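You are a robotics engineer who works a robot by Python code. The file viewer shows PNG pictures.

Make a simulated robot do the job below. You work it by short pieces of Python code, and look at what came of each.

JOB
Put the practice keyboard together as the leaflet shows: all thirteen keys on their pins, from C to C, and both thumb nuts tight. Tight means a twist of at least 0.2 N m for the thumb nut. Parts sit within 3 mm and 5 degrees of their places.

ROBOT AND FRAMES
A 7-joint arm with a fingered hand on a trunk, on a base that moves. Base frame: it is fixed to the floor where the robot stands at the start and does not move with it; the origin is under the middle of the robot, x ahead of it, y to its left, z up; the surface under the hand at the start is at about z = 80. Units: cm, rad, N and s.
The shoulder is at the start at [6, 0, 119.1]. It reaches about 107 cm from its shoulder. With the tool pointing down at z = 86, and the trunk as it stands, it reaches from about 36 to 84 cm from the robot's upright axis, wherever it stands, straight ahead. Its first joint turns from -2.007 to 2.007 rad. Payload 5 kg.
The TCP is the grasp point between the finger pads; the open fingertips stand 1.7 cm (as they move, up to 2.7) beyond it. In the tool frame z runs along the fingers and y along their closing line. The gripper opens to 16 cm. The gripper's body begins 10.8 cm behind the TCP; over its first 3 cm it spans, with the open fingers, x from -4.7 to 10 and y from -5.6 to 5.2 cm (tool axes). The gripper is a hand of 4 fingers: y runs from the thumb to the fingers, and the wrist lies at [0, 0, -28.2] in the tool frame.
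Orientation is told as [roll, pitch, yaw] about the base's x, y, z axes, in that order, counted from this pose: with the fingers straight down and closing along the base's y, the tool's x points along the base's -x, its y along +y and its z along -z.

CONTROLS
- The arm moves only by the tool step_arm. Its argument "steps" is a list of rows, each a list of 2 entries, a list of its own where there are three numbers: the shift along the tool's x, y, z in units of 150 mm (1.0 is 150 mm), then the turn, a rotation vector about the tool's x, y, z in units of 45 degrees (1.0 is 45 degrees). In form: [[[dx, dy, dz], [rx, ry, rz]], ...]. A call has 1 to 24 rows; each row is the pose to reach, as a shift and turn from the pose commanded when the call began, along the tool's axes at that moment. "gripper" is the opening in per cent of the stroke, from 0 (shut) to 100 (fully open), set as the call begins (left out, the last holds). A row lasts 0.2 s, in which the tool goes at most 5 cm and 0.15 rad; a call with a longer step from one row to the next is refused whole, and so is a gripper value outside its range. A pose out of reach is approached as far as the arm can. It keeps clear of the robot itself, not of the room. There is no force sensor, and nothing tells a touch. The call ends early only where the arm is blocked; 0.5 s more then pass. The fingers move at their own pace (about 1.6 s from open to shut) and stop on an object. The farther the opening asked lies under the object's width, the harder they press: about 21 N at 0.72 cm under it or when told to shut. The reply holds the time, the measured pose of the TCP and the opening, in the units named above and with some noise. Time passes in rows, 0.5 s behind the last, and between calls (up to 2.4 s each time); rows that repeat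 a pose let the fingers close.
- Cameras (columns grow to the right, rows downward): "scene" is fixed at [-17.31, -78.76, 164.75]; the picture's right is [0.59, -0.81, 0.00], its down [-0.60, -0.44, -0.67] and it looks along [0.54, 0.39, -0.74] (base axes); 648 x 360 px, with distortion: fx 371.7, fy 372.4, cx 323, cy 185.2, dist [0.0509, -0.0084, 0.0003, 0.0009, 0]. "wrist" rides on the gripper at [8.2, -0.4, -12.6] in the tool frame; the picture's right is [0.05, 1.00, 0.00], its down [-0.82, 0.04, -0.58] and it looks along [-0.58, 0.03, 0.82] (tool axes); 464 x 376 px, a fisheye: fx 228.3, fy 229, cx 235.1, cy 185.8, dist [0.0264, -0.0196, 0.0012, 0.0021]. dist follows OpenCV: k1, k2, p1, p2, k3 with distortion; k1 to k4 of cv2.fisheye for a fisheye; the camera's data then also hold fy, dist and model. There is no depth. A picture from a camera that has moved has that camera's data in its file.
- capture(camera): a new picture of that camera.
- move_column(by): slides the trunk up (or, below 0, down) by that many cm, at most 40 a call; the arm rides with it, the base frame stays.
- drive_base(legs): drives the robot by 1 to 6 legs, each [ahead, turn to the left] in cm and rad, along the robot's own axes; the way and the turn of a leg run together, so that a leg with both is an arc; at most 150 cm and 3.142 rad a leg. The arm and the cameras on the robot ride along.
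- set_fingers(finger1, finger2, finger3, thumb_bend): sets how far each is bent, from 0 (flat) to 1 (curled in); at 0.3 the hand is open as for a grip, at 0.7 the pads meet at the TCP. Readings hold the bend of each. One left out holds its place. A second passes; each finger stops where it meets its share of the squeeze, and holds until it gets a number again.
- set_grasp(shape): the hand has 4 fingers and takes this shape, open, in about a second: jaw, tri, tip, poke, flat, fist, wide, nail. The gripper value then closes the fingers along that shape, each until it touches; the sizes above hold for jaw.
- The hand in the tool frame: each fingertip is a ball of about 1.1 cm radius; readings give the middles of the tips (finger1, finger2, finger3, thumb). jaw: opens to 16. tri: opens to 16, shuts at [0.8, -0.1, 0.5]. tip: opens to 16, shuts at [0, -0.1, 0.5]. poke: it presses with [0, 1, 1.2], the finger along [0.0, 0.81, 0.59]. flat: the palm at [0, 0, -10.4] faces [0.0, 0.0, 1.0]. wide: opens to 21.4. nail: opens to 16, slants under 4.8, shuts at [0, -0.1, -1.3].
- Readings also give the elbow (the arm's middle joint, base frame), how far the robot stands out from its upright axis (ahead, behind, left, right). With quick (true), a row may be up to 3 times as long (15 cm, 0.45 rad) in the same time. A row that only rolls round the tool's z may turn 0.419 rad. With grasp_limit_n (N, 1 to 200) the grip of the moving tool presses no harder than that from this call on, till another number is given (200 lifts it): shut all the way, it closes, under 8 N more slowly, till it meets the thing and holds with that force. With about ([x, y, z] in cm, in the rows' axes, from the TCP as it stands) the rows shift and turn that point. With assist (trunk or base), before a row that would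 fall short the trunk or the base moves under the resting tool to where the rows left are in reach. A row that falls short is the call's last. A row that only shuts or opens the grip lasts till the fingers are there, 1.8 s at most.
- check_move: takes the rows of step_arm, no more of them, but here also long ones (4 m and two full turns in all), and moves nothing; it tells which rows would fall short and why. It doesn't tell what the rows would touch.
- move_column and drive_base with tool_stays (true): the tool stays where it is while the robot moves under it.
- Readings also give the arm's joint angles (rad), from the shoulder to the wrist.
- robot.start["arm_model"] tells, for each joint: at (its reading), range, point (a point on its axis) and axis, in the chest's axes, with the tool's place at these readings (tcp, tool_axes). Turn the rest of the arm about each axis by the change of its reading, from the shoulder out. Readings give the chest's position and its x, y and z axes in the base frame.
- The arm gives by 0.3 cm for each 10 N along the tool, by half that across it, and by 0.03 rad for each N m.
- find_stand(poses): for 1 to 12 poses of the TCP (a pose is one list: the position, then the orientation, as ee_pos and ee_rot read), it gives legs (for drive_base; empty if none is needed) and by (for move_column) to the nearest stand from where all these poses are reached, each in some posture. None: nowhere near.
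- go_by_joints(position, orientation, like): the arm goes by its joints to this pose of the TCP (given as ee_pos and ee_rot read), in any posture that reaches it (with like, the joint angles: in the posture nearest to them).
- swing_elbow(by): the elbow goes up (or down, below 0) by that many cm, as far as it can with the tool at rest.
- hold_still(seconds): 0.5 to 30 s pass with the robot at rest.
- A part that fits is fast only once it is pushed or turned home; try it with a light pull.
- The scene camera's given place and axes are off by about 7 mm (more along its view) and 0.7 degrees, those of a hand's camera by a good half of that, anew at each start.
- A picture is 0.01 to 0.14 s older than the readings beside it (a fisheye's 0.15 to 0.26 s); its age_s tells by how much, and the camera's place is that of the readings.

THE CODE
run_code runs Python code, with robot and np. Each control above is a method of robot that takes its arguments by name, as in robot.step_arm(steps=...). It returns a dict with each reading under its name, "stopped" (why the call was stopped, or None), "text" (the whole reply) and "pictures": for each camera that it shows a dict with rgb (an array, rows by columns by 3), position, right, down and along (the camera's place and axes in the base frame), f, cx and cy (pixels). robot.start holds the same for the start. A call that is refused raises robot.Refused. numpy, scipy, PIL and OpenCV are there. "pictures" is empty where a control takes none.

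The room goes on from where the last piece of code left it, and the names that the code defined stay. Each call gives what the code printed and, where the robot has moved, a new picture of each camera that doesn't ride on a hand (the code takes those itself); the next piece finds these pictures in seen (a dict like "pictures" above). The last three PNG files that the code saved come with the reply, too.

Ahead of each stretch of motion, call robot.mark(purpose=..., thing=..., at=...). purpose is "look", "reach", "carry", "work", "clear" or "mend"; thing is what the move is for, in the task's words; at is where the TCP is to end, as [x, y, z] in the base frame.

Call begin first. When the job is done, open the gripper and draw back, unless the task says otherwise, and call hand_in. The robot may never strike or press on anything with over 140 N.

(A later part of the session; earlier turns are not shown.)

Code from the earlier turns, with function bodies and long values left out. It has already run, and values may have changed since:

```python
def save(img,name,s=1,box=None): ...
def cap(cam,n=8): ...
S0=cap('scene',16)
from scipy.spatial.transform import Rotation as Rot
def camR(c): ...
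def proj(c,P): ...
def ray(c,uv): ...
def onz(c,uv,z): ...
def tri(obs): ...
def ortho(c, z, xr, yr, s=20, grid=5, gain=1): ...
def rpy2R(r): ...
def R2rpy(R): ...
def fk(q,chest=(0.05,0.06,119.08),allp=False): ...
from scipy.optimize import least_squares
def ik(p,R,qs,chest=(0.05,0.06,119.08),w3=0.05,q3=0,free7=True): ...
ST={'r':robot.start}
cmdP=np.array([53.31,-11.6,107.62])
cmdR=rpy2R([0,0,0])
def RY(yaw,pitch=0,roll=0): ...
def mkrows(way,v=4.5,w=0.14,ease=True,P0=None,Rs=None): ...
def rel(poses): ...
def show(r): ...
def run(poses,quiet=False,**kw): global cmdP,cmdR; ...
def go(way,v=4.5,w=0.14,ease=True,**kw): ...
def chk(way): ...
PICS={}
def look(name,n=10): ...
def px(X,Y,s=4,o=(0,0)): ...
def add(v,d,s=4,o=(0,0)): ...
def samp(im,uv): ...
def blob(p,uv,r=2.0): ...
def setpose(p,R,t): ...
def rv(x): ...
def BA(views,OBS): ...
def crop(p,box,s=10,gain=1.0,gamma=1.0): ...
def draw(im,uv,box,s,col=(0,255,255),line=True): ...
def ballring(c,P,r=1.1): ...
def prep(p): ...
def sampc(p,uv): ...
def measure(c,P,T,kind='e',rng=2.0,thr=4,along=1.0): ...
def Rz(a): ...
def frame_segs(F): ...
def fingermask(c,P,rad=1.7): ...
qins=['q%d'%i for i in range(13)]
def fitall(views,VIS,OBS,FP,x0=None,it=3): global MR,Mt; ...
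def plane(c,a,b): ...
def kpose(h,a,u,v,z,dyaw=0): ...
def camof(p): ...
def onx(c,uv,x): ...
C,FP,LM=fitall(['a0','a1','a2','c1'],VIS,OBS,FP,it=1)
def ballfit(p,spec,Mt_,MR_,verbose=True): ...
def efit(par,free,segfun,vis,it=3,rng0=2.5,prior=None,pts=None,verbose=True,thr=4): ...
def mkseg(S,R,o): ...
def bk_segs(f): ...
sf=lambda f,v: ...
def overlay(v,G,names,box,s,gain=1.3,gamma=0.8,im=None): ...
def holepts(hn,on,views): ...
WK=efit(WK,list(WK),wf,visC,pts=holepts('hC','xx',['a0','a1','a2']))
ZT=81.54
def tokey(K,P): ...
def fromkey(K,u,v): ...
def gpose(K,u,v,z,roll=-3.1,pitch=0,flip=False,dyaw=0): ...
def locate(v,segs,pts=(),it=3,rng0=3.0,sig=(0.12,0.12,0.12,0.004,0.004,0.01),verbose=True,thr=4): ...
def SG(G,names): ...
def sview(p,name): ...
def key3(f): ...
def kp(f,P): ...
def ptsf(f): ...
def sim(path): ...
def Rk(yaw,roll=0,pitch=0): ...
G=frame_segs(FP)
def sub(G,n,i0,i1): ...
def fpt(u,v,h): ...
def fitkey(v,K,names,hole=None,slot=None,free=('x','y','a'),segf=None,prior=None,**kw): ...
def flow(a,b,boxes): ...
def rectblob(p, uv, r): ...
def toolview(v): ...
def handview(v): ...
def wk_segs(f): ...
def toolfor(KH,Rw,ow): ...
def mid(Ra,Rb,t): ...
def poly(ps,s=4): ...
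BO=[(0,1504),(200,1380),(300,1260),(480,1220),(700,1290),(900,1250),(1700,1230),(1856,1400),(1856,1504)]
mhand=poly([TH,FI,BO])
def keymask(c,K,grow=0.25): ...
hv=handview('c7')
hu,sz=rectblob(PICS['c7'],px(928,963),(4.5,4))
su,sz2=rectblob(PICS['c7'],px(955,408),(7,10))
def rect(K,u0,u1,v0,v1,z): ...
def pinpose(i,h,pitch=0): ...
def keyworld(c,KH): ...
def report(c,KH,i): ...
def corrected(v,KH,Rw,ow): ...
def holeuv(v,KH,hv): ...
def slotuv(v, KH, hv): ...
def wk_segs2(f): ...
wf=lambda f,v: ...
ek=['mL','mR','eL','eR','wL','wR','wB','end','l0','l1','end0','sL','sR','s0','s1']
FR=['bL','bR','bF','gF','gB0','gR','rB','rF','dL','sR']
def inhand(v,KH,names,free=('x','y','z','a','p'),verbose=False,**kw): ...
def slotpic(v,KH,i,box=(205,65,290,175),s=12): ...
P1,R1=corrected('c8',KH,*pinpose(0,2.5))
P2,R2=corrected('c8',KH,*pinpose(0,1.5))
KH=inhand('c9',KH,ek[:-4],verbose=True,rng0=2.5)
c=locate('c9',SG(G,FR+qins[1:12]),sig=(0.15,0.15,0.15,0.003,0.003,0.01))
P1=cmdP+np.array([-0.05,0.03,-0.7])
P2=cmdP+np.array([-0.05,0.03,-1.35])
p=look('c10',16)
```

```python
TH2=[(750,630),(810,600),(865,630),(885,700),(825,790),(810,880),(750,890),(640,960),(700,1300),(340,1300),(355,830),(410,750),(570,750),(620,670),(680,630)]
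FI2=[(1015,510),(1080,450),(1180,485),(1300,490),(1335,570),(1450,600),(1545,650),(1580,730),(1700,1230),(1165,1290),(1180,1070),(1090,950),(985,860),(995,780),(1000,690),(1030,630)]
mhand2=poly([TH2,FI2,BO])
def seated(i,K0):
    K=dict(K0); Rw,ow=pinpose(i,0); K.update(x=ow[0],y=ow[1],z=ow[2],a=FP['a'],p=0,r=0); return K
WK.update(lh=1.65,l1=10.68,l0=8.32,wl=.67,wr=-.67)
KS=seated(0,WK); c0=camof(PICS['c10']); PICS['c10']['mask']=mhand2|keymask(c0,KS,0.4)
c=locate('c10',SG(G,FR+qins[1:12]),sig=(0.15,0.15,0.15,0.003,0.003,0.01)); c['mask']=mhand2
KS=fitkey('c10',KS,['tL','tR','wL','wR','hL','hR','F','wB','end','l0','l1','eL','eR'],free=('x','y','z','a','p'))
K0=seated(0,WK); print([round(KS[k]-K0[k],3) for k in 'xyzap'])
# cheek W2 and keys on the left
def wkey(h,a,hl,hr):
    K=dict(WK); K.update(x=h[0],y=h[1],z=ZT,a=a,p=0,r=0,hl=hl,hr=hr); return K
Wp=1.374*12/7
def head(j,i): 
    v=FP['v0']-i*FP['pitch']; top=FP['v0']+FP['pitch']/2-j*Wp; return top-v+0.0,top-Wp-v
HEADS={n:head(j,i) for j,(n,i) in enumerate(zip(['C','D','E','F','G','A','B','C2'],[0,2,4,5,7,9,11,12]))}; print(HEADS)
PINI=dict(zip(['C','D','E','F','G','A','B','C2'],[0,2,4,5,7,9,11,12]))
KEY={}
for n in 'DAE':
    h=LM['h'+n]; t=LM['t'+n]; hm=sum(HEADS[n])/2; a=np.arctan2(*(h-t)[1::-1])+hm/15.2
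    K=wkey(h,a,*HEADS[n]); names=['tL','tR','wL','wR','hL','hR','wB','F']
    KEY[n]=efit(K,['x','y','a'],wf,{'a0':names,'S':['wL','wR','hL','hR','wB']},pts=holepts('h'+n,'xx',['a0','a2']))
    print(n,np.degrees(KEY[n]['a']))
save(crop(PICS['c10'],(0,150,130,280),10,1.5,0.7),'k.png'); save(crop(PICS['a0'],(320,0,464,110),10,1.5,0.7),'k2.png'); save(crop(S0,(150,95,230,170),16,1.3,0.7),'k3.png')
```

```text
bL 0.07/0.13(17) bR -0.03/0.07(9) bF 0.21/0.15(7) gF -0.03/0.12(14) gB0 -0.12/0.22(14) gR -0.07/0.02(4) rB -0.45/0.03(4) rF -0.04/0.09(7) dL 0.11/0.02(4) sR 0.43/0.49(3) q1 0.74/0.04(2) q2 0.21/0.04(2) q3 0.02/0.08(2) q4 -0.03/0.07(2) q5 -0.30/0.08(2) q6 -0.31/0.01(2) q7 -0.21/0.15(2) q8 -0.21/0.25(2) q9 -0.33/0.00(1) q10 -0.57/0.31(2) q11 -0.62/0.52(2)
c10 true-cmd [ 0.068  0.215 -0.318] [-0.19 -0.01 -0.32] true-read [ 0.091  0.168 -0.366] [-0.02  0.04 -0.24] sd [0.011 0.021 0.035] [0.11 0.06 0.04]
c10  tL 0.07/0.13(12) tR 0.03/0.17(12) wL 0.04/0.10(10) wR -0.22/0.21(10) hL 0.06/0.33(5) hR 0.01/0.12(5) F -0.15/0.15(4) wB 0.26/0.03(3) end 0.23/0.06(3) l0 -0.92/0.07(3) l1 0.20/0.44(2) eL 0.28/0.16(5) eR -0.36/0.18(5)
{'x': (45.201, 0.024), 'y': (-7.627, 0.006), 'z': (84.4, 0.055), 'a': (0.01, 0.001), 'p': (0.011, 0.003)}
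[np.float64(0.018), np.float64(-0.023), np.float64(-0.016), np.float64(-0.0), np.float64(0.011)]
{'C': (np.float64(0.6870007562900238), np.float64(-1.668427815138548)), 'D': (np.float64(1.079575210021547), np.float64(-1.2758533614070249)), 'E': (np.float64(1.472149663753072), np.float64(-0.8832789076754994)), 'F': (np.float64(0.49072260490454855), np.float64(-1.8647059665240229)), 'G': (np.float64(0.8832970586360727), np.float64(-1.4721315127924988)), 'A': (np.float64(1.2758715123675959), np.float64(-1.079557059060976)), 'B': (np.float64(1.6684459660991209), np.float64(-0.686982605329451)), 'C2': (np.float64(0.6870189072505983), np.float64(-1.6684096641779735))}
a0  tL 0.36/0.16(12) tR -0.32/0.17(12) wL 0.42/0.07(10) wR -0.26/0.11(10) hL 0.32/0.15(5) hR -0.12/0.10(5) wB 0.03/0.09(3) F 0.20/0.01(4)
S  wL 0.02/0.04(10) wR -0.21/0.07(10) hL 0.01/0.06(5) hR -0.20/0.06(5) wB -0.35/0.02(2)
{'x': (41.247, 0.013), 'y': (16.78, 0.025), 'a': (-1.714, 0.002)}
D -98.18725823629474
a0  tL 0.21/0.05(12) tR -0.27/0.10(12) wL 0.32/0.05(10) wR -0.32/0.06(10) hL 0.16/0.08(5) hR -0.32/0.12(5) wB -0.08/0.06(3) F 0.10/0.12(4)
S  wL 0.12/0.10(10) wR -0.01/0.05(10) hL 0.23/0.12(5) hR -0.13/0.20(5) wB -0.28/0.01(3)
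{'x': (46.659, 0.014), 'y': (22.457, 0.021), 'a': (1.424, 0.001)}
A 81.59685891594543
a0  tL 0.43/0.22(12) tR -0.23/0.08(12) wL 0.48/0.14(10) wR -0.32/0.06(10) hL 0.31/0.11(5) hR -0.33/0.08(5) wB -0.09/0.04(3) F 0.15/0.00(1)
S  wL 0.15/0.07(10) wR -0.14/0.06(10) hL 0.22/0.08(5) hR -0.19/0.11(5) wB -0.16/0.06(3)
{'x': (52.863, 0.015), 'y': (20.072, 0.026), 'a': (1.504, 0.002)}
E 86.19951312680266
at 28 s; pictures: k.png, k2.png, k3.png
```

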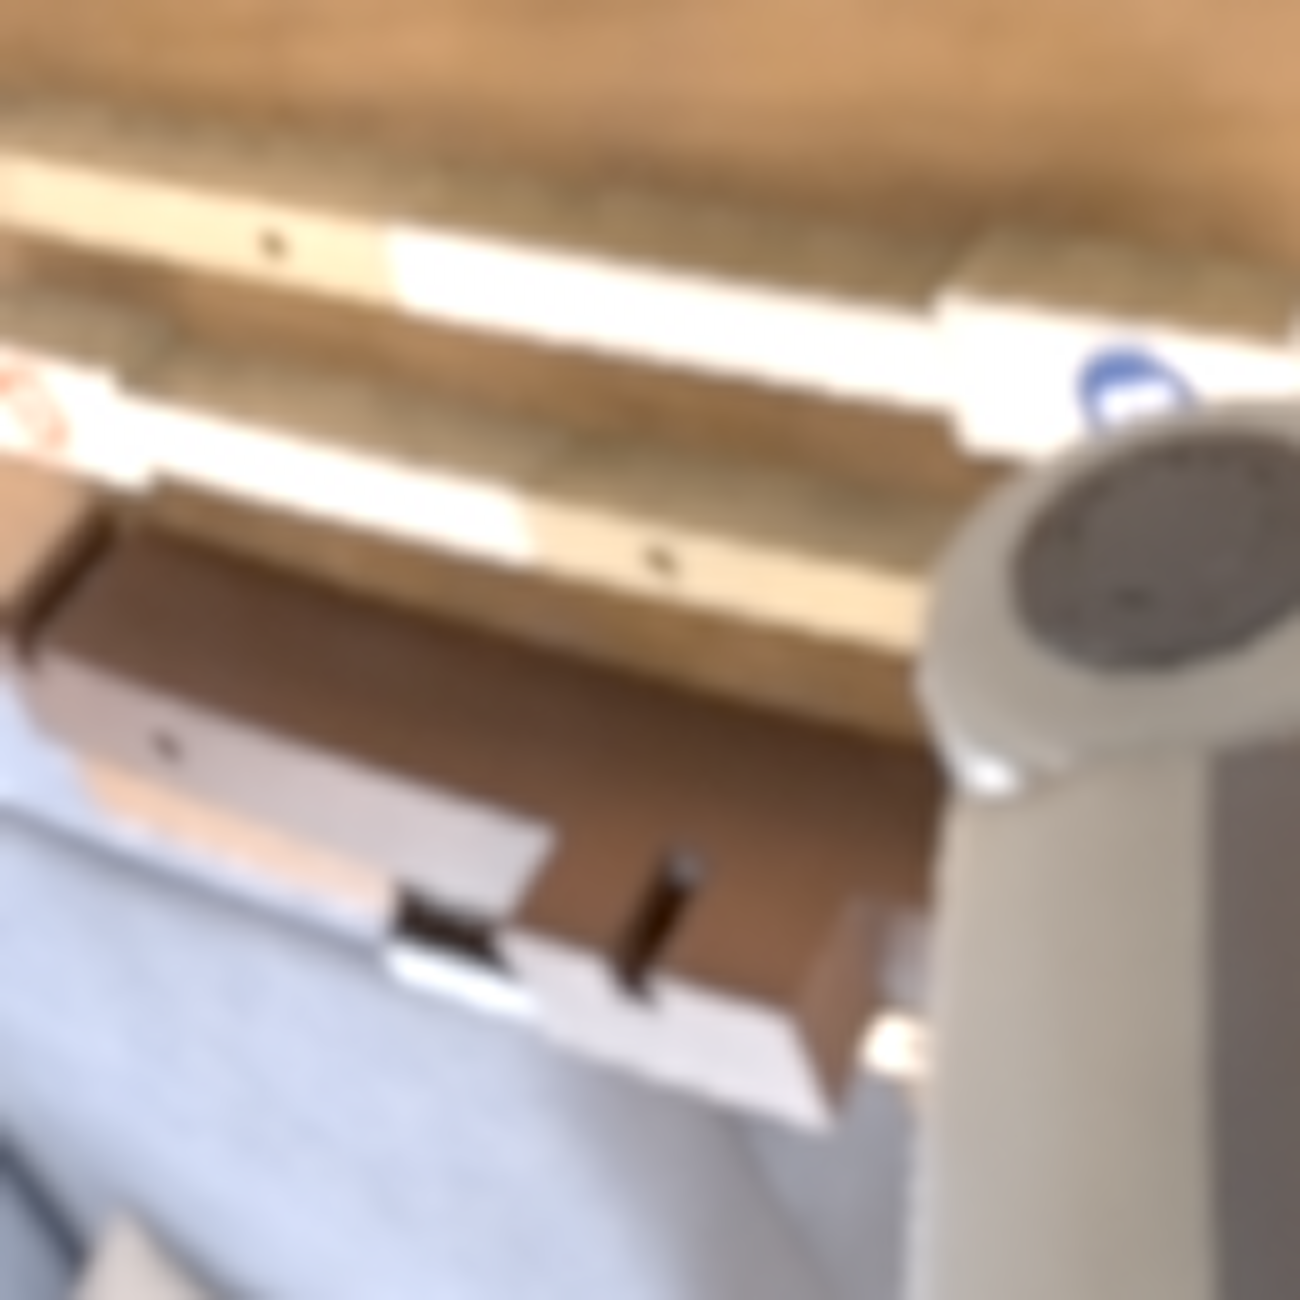

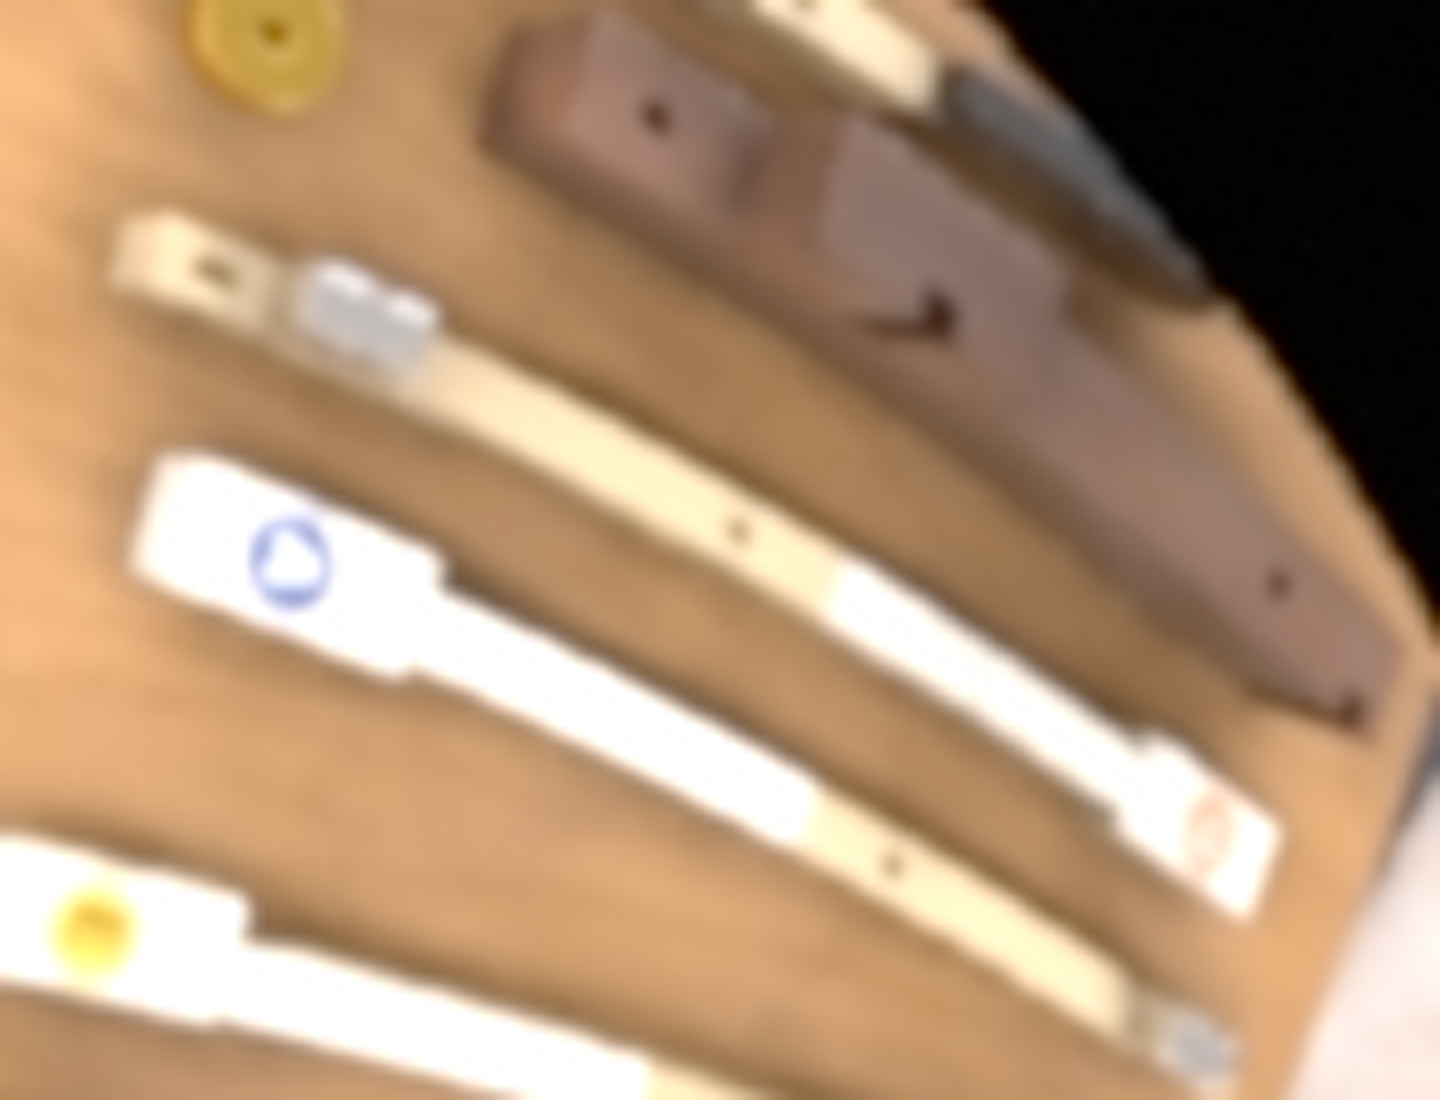

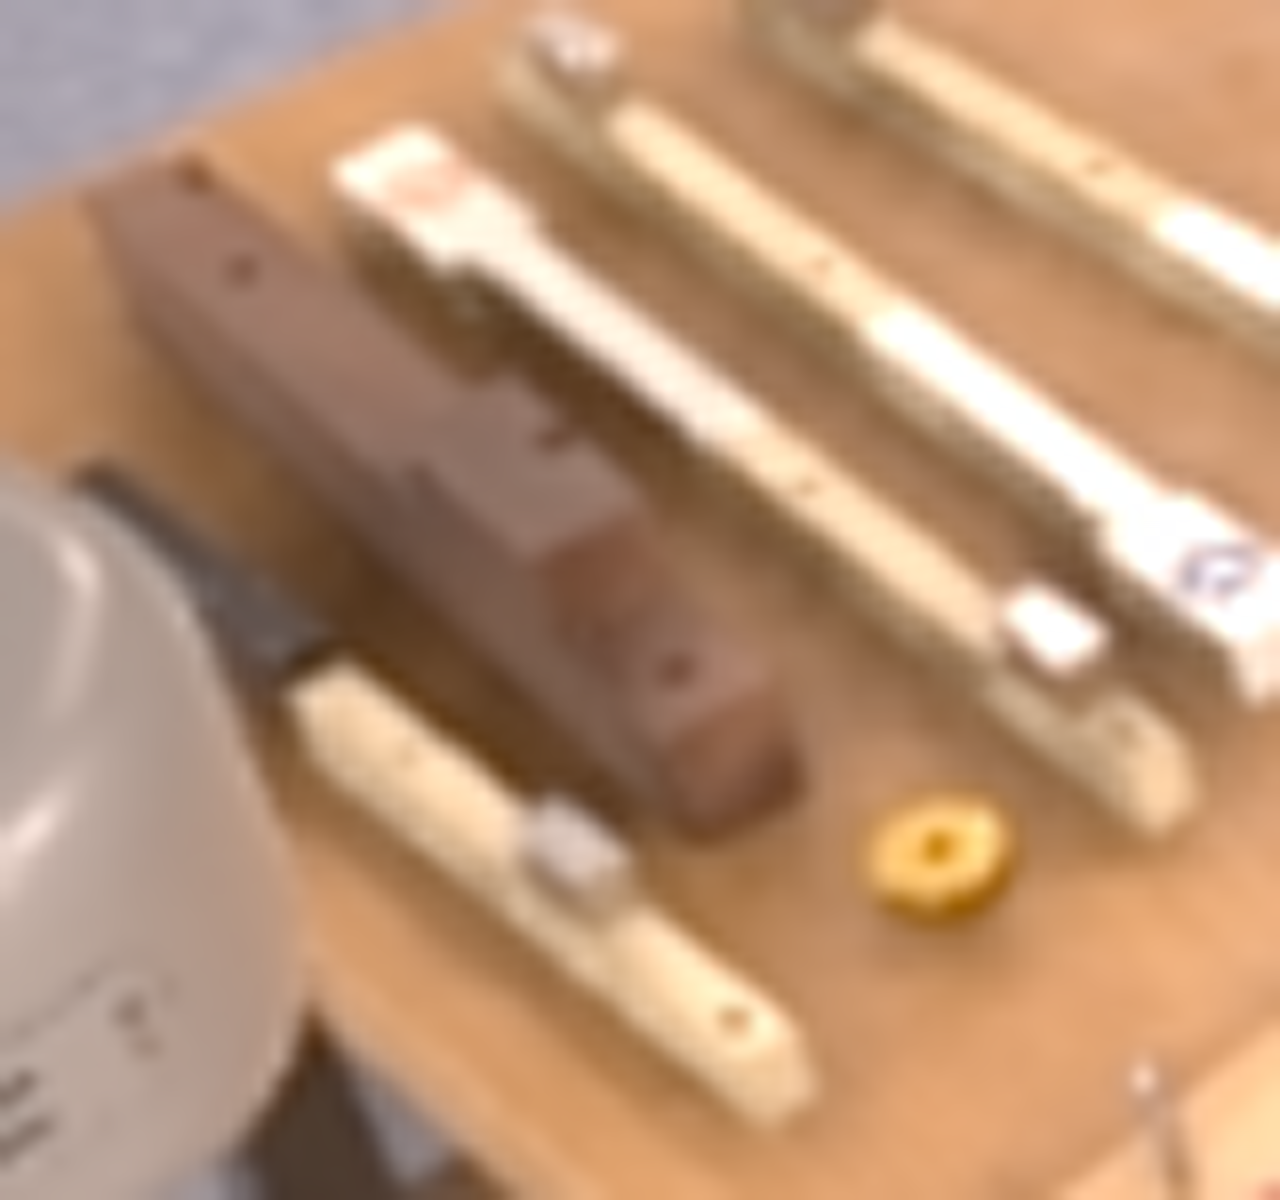

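```python
A_=lambda x,y:(C['c10'],px(x,y,10,(0,150))); B_=lambda x,y:(C['a0'],px(x,y,10,(320,0))); S_=lambda x,y:(C['S'],px(x,y,16,(150,95)))
hb=tri([B_(655,118),S_(678,666)])[0]; hf=tri([A_(165,746),B_(1278,582),S_(243,267)]); print(hb,hf); hf=hf[0]
W2=dict(x=hb[0],y=hb[1],a=np.arctan2(*(hb-hf)[1::-1]),z=ZT-1.8); print(np.degrees(W2['a']),np.linalg.norm((hb-hf)[:2]))
for nm,o in dict(tall_bi=[A_(795,1015),S_(640,503),B_(820,235)],tall_bo=[A_(828,1130),S_(540,562),B_(850,120)],tall_fi=[A_(505,928),S_(510,372)],ledge_bi=[S_(770,690),B_(560,105)],ledge_bo=[S_(675,750),B_(595,12)],slot_t=[A_(635,985),B_(940,315),S_(555,438)],fslot=[A_(25,655),B_(1352,712),S_(197,175)]).items():
    p,e=tri(o); print(nm,np.round(tokey(W2,p),2),round(p[2]-W2['z'],2),e,'in D',np.round(tokey(KEY['D'],p),2))
print('bottom bi',tokey(KEY['D'],onz(*B_(478,140),ZT-1.8)))
print('A head in D',[np.round(tokey(KEY['D'],fromkey(KEY['A'],u,v)),2) for u,v in ((-17.47,1.23),(-12.5,1.23),(-12.5,.64),(0,.64),(12,.64))])
print('nut',tokey(KEY['D'],LM['hN2']),LM['hN2'])
print('E in A',[np.round(tokey(KEY['A'],fromkey(KEY['E'],u,v)),2) for u,v in ((-17.47,1.43),(-12.5,1.43),(0,.64),(12,.64))])
P,R=gpose(KEY['D'],7.0,0.1,ZT+0.4,roll=0)
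chk([(cmdP+[-3,6,2],mid(cmdR,R,0.4)),(P+[0,0,6],R),(P,R)])
q,e=ik(P,R,np.array(ST['r']['joint angles'])+[-.6,0,0,0,0,0,2.2],q3=-0.6); print(q,e)
```

```text
[34.44968906 12.55060194 83.16682706] (array([37.60785854, 30.19091062, 83.46257621]), [0.1, 0.048, 0.079])
-100.15021063238633 17.920784708850316
tall_bi [-2.33  1.15] 5.61 [0.166, 0.089, 0.128] in D [ 2.86 -4.9 ]
tall_bo [-2.23 -1.26] 5.74 [0.068, 0.129, 0.071] in D [ 2.88 -7.31]
tall_fi [-7.67  1.39] 5.78 [0.164, 0.164] in D [-2.46 -4.47]
ledge_bi [2.   0.89] 3.54 [0.068, 0.068] in D [ 7.18 -5.3 ]
ledge_bo [ 1.62 -1.31] 3.05 [0.131, 0.131] in D [ 6.73 -7.49]
slot_t [-5.25  0.98] 5.74 [0.128, 0.052, 0.078] in D [-0.06 -4.96]
fslot [-21.76   1.  ] 3.62 [0.154, 0.084, 0.112] in D [-16.56  -4.38]
bottom bi [ 6.60352181 -5.0963155 ]
A head in D [array([11.08,  3.25]), array([6.11, 3.27]), array([6.11, 3.86]), array([-6.39,  3.91]), array([-18.39,   3.95])]
nut [11.68359492 -4.7695307 ] [34.8622391   5.89487717 81.36074388]
E in A [array([-18.98,  -6.46]), array([-14.03,  -6.06]), array([-1.5 , -5.85]), array([10.46, -4.89])]
every row is in reach
fingertips at the last pose, as now bent (base frame): [[37.7, 7.2, 81.3], [38.1, 10.2, 81.3], [38.5, 13.1, 81.3], [42.7, 9.5, 81.6]]
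[-0.85098389  0.7320619  -0.6         2.36702729  1.12868057  0.47359679
  2.32248961] 1.0024099129394962e-10
at 28 s; pictures: scene
```

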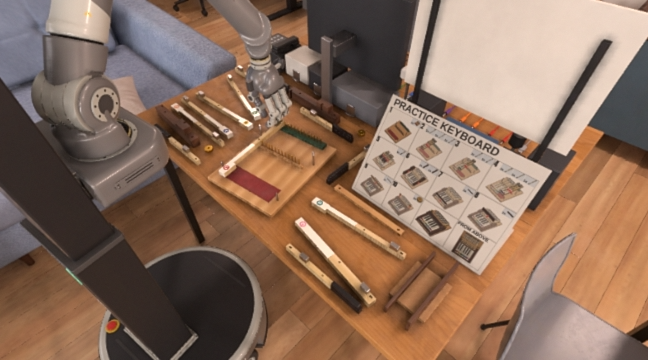

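```python
P,R=gpose(KEY['D'],9.2,0.12,ZT+1.9,roll=-0.5,pitch=-2.5)
robot.mark(purpose='reach',thing='key D',at=list(map(float,P)))
r=go([(cmdP+[-1.5,2.5,1.2],mid(cmdR,R,0.2)),(P+[0.8,-0.8,6.0],mid(cmdR,R,0.93)),(P+[0,0,3.6],R)],v=[4,4,2],gripper=15)
p=look('d1',12); save(p['rgb'],'w.png',4)
```

```text
t 31.4 pos [39.84, 7.7, 87.14] rot [ 0.52 -2.29 81.82] open 2.19 stop None | err [-0.22  0.04  0.1 ] [-0.2   0.05  0.01] q [-1.038, 0.689, -0.915, 2.423, 1.026, 0.712, 2.22]
at 31 s; pictures: scene, w.png
```

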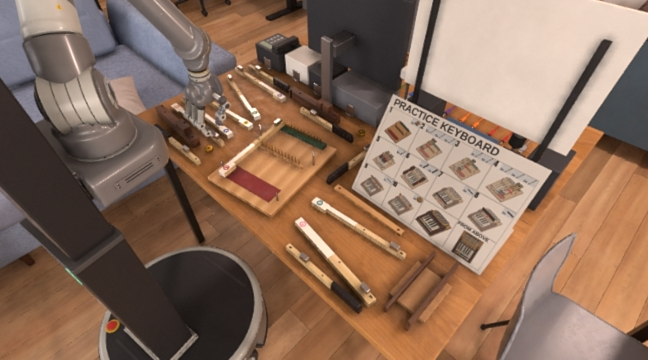

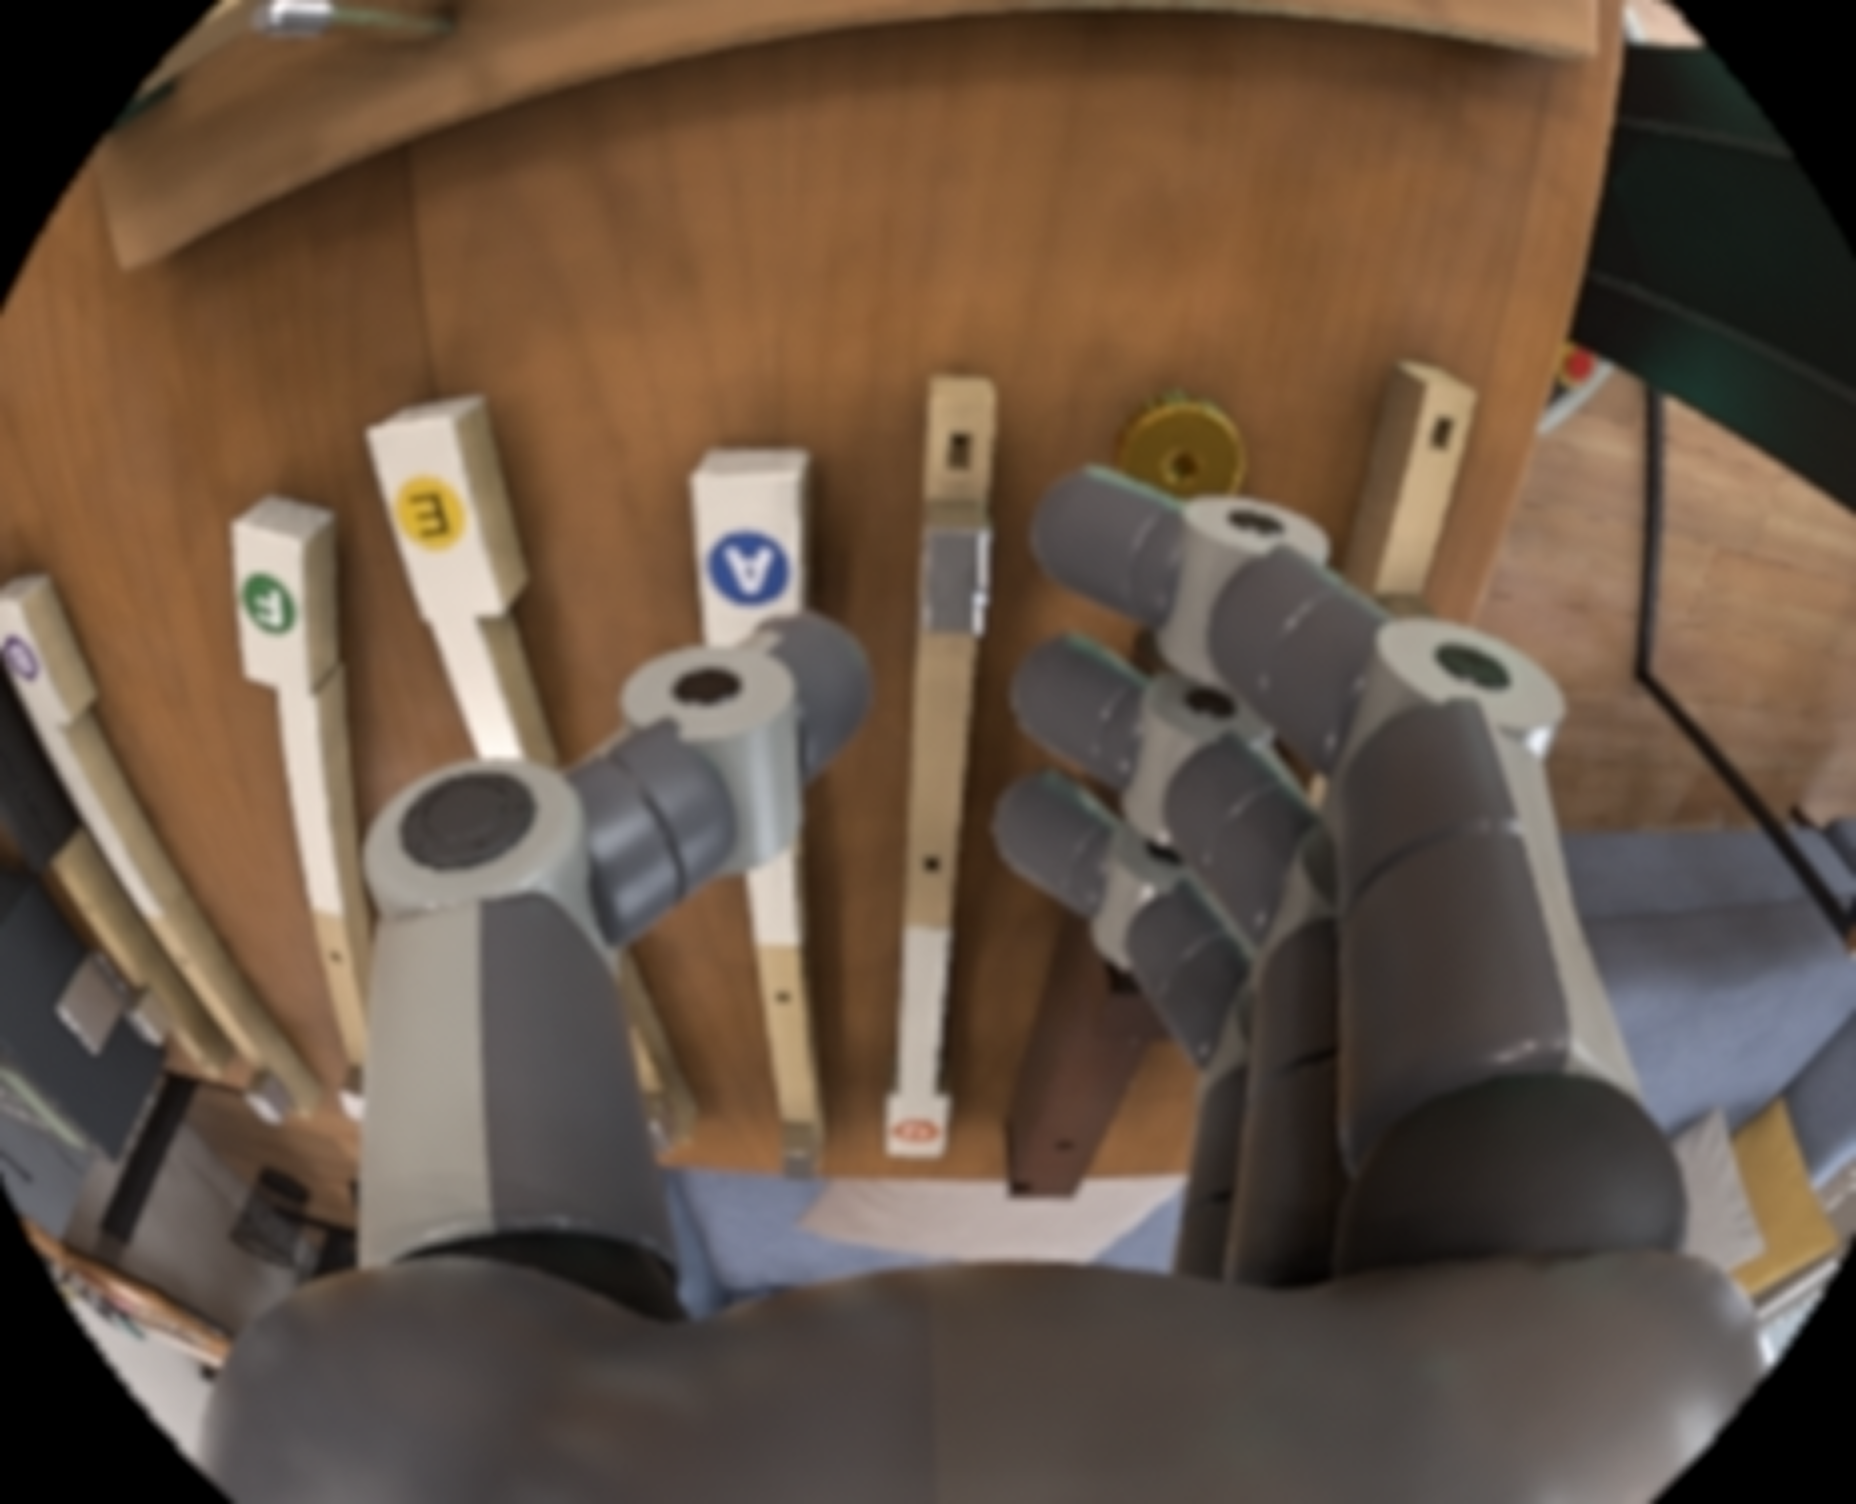

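```python
def seekey(v,K,names,segf=None,verbose=True,mask=None,free=('x','y','z','a')):
    p=PICS[v]; prep(p); p['mask']=mhand2 if mask is None else mask; c=camof(p); C[v]=c
    hu=blob(p,proj(c,kp(K,[0,0,0])),3.5); hu,_=rectblob(p,hu,(4,3.5))
    su=blob(p,proj(c,kp(K,[11.71,0,0])),5.0); su,_=rectblob(p,su,(5.5,8))
    K2=dict(K); h=onz(c,hu,K['z']); o=onz(c,su,K['z']); K2.update(x=h[0],y=h[1],a=np.arctan2(*(o-h)[1::-1]))
    K2=fitkey(v,K2,names,hu,su,free=free,segf=segf,prior=dict(z=0.15),verbose=verbose)
    print('moved by',np.round([K2[k]-K[k] for k in 'xyz'],2),round(np.degrees(K2['a']-K['a']),2),'holes apart',round(np.linalg.norm(o-h),2))
    return K2
def tocmd(v,P,R):
    c=C[v]; p=PICS[v]; return p['cP']+(P-c['tP']),R@c['tR'].T@p['cR']
pk=['tL','tR','eL','eR','wL','wR','hL','hR','wB','F','end']
Kd=seekey('d1',KEY['D'],pk)
Kl=fitkey('d1',Kd,['l0','l1','lL','lR'],free=('lh','l0'),prior=dict(l0=0.05))
P,R=tocmd('d1',*gpose(Kd,9.2,0.15,Kd['z']+1.9,roll=-0.5,pitch=-2.5,dyaw=-0.7)); print(P,P-cmdP,np.degrees(R2rpy(R)))
```

```text
d1  tL 0.04/0.17(12) tR -0.06/0.34(12) eL 0.07/0.11(5) eR 0.06/0.11(5) wL 0.17/0.14(10) wR -0.25/0.12(10) hL 0.10/0.14(5) hR -0.02/0.13(5) wB -0.06/0.32(3) F 0.14/0.06(4) end -
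{'x': (40.808, 0.006), 'y': (16.778, 0.032), 'z': (81.631, 0.036), 'a': (-1.714, 0.001)}
moved by [-0.44 -0.    0.09] -0.03 holes apart 11.71
d1  l0 -0.06/0.14(3) l1 0.03/0.06(3) lL 0.61/0.00(1) lR -0.22/0.24(4)
{'lh': (1.883, 0.032), 'l0': (8.501, 0.027)}
[39.79985474  7.63165459 83.42768926] [-0.2557664  -0.02519223 -3.61231074] [ 0.48435588 -2.70817035 81.07264249]
at 31 s; pictures: none, as the robot has not moved
```

```python
WK.update(lh=1.78,l0=8.42,l1=10.72); 
for k in KEY: KEY[k].update(lh=1.78,l0=8.42,l1=10.72)
Kd.update(lh=1.78,l0=8.42,l1=10.72)
P,R=tocmd('d1',*gpose(Kd,9.3,0.15,Kd['z']+2.0,roll=-0.5,pitch=-5.5,dyaw=-0.7))
r=go([(P+[0,0,1.8],R),(P,R)],v=[1.8,1.0])
r=run([(P,R)],gripper=0); print(r['bend'],r['fingertips'])
robot.mark(purpose='carry',thing='key D',at=[54.5,-10.2,87.5])
r=go([(P+[0,0,3.0],R)],v=1.2); print(r['bend'],r['fingertips'])
p=look('d2',12); save(p['rgb'],'w.png',4)
S_=cap('scene',4); save(crop(S_,(150,70,270,170),10),'s.png')
```

```text
t 32.8 pos [39.68, 7.61, 83.68] rot [ 0.63 -5.67 80.9 ] open 2.19 stop None | err [-0.11  0.08  0.15] [-0.01  0.15 -0.16] q [-0.888, 0.749, -0.778, 2.428, 1.255, 0.695, 1.997]
t 33.9 pos [39.72, 7.58, 83.6] rot [ 0.63 -5.67 80.9 ] open 0.34 stop None | err [-0.07  0.05  0.07] [-0.01  0.15 -0.16] q [-0.887, 0.749, -0.778, 2.428, 1.257, 0.693, 1.995]
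[0.71, 0.68, 0.71, 0.68] [[3.04, 0.89, 0.64], [-0.08, 1.4, 0.75], [-2.99, 0.66, 0.63], [-0.04, -1.8, 0.47]]
t 35.0 pos [39.77, 7.67, 86.7] rot [ 0.57 -5.56 80.9 ] open 0.2 stop None | err [-0.02  0.14  0.17] [-0.13  0.11 -0.16] q [-0.955, 0.67, -0.864, 2.442, 1.103, 0.71, 2.115]
[0.71, 0.66, 0.75, 0.69] [[3.02, 0.71, 0.49], [0.01, 1.72, 0.72], [-3.03, -0.25, 0.19], [-0.04, -1.25, 0.2]]
at 35 s; pictures: scene, w.png, s.png
```

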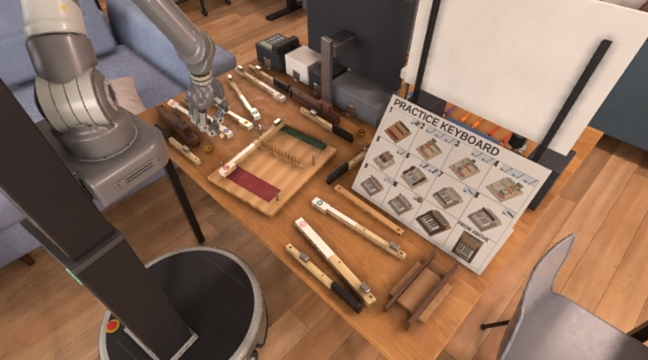

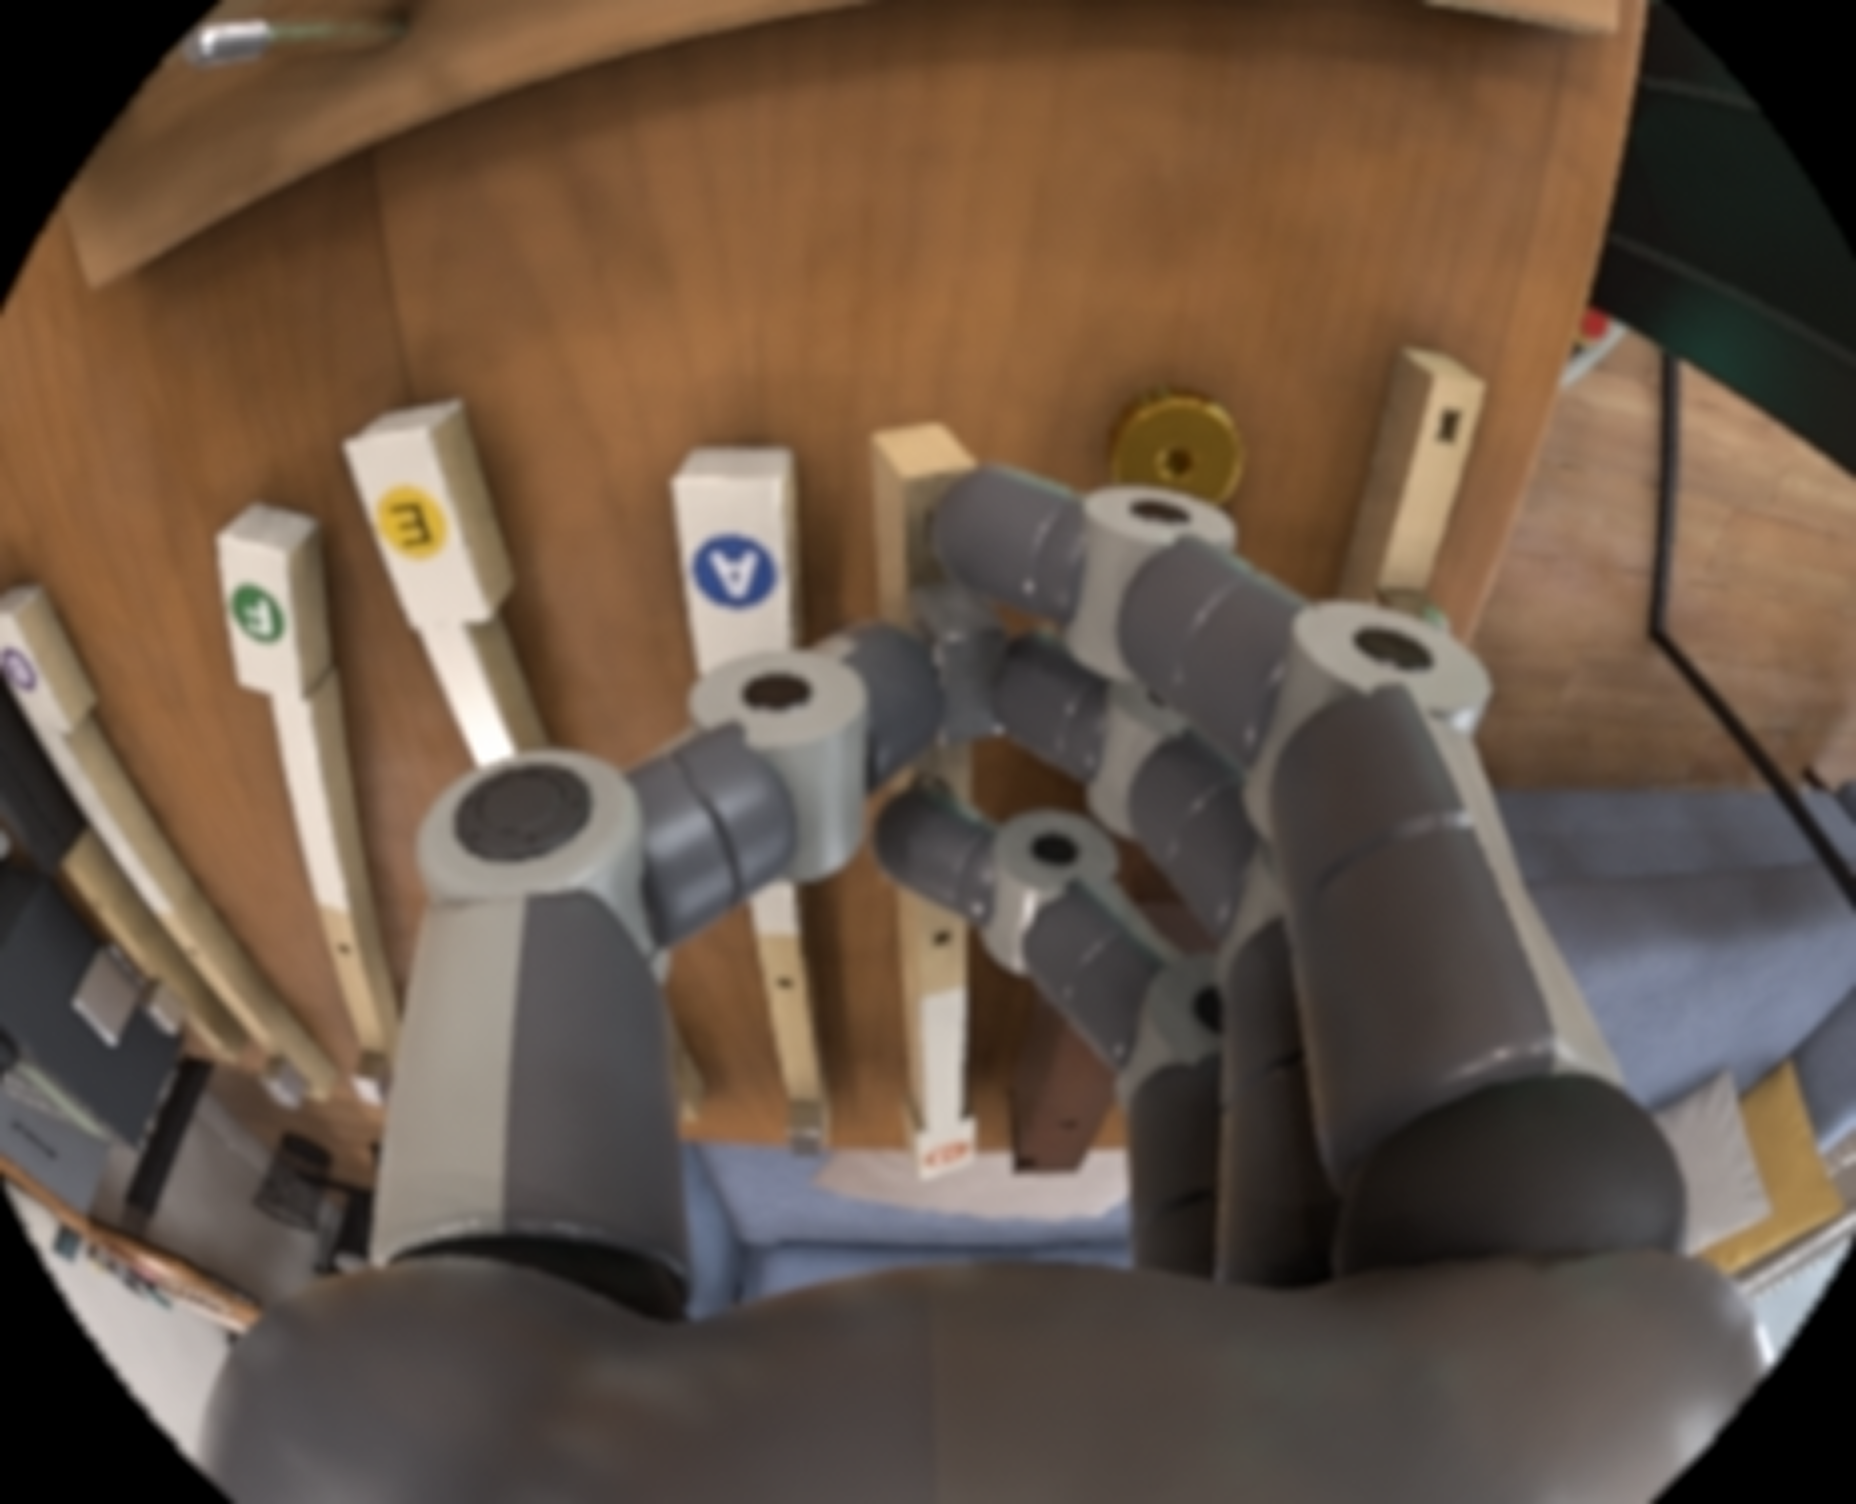

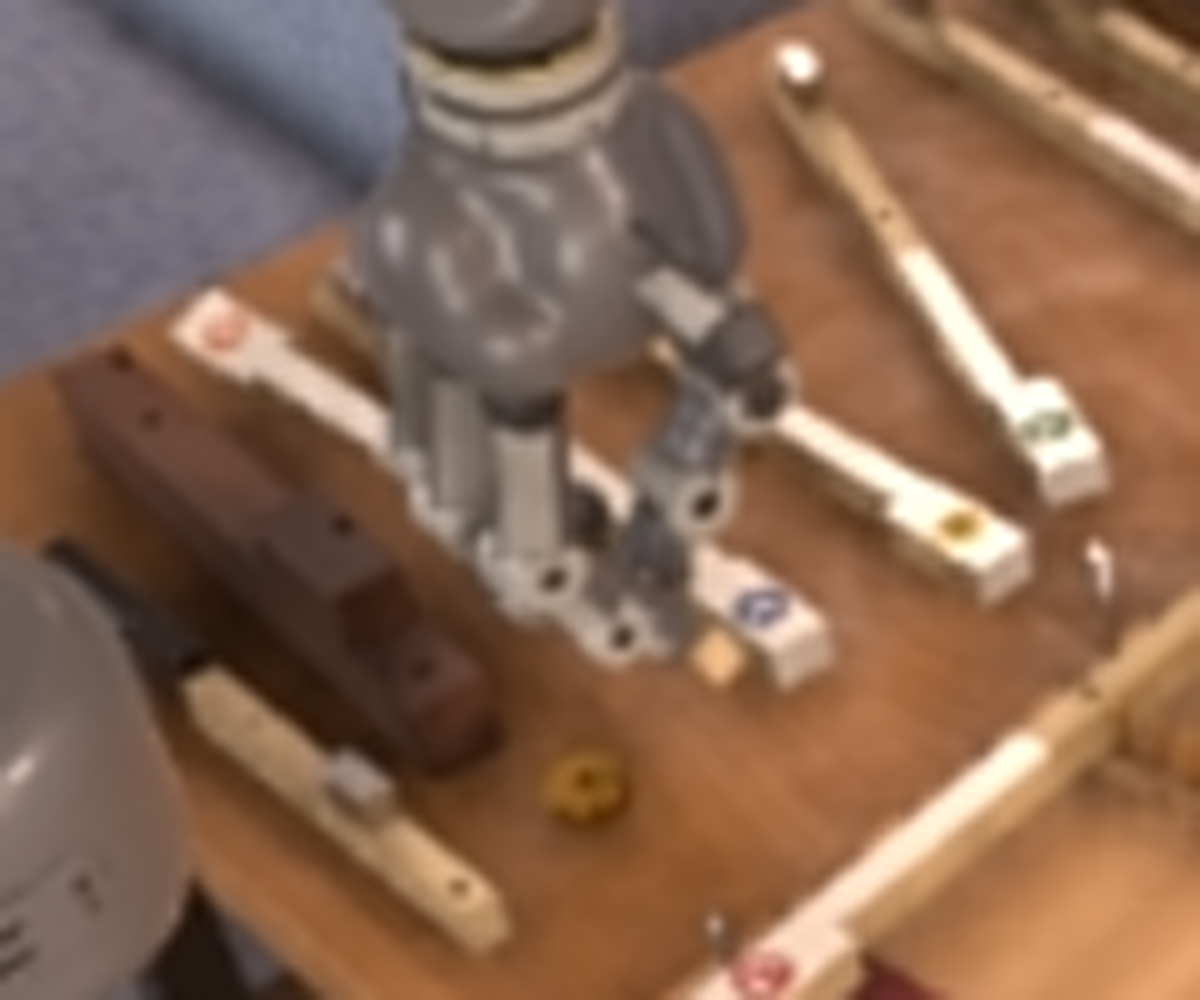

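```python
hv=handview('d2'); PICS['d2'].pop('mask',None)
KD=dict(Kd); KD.update(x=-9.3,y=-0.3,z=-2.2,a=0,p=0,r=np.radians(20))
obs=[([0,0,0],px(941,937)),([12.82,.64,0],px(905,474)),([12.82,.64,-1.8],px(872,434)),([12.82,-.64,-1.8],px(937,424)),([-2.69,.64,0],px(923,995)),([-2.69,-.64,0],px(966,986)),([-17.47,1.05,0],px(921,1180)),([-17.47,-1.25,0],px(974,1167)),([-12.5,-1.25,0],px(973,1119)),([-12.5,1.05,0],px(917,1134))]
def f(x):
    K=dict(KD); K.update(zip('xyzapr',x)); return np.concatenate([proj(C[hv],kp(K,P))-uv for P,uv in obs])
s=least_squares(f,[KD[k] for k in 'xyzapr']); KD.update(zip('xyzapr',s.x)); print(np.round(s.x[:3],2),np.round(np.degrees(s.x[3:]),1),np.round(s.fun,1))
c=camof(PICS['d2']); C['d2']=c; Rw,ow=keyworld(c,KD); print(ow,np.degrees(Rot.from_matrix(Rw).as_euler('xyz')),'front bottom',ow+Rw@[-17.47,0,-1.8],'back bottom',ow+Rw@[12.8,0,-1.8],'lead in hand',kp(KD,[9.5,0,1.78]))
```

```text
[-9.07 -0.66 -3.39] [ 3.4 -7.5 19.7] [ 0.5 -0.4 -0.5  0.3 -0.1 -0.   0.7 -0.1 -0.3  0.5 -0.4 -0.6 -0.2  0.5
 -0.4 -0.6  0.7 -0.4  0.   0.7]
[40.63753664 16.98369832 84.18747997] [ 19.46848472  -1.95764837 -95.68989368] front bottom [42.95979091 34.24031221 81.89459704] back bottom [39.9604466   4.1370303  82.92864331] lead in hand [ 0.14506669 -0.72500413 -0.481217  ]
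at 35 s; pictures: none, as the robot has not moved
```

```python
xy=fromkey(Kd,6.3,0.8); Rw=Rz(Kd['a']); ow=np.array([xy[0],xy[1],Kd['z']+0.05])
P,R=tocmd('d2',*toolfor(KD,Rw,ow)); print(P,np.degrees(R2rpy(R)))
robot.mark(purpose='mend',thing='key D, rolled in the grip',at=list(map(float,P)))
way=[(P+[0,0.3,1.6],R),(P,R)]
chk(way)
r=go(way,v=[1.8,0.7],w=0.09); print(r['bend'],r['fingertips'])
p=look('d3',12); save(p['rgb'],'w.png',4)
S_=cap('scene',4); save(crop(S_,(150,70,270,170),10),'s.png')
```

```text
[40.1293718   0.84012182 83.52823554] [20.14883796 -6.14171151 76.15506527]
every row is in reach
fingertips at the last pose, as now bent (base frame): [[38.6, -1.8, 83.1], [38.3, 1.3, 83.5], [40.9, 3.8, 83.7], [41.1, 0.7, 83.0]]
t 36.9 pos [40.09, 0.77, 83.54] rot [20.05 -6.19 76.03] open 0.19 stop None | err [-0.04 -0.07  0.01] [ 0.02 -0.1  -0.13] q [-0.604, 0.916, -0.798, 2.15, 0.675, 1.143, 2.122]
[0.71, 0.66, 0.75, 0.69] [[3.02, 0.71, 0.49], [0.01, 1.72, 0.72], [-3.03, -0.25, 0.19], [-0.05, -1.21, 0.35]]
at 37 s; pictures: scene, w.png, s.png
```

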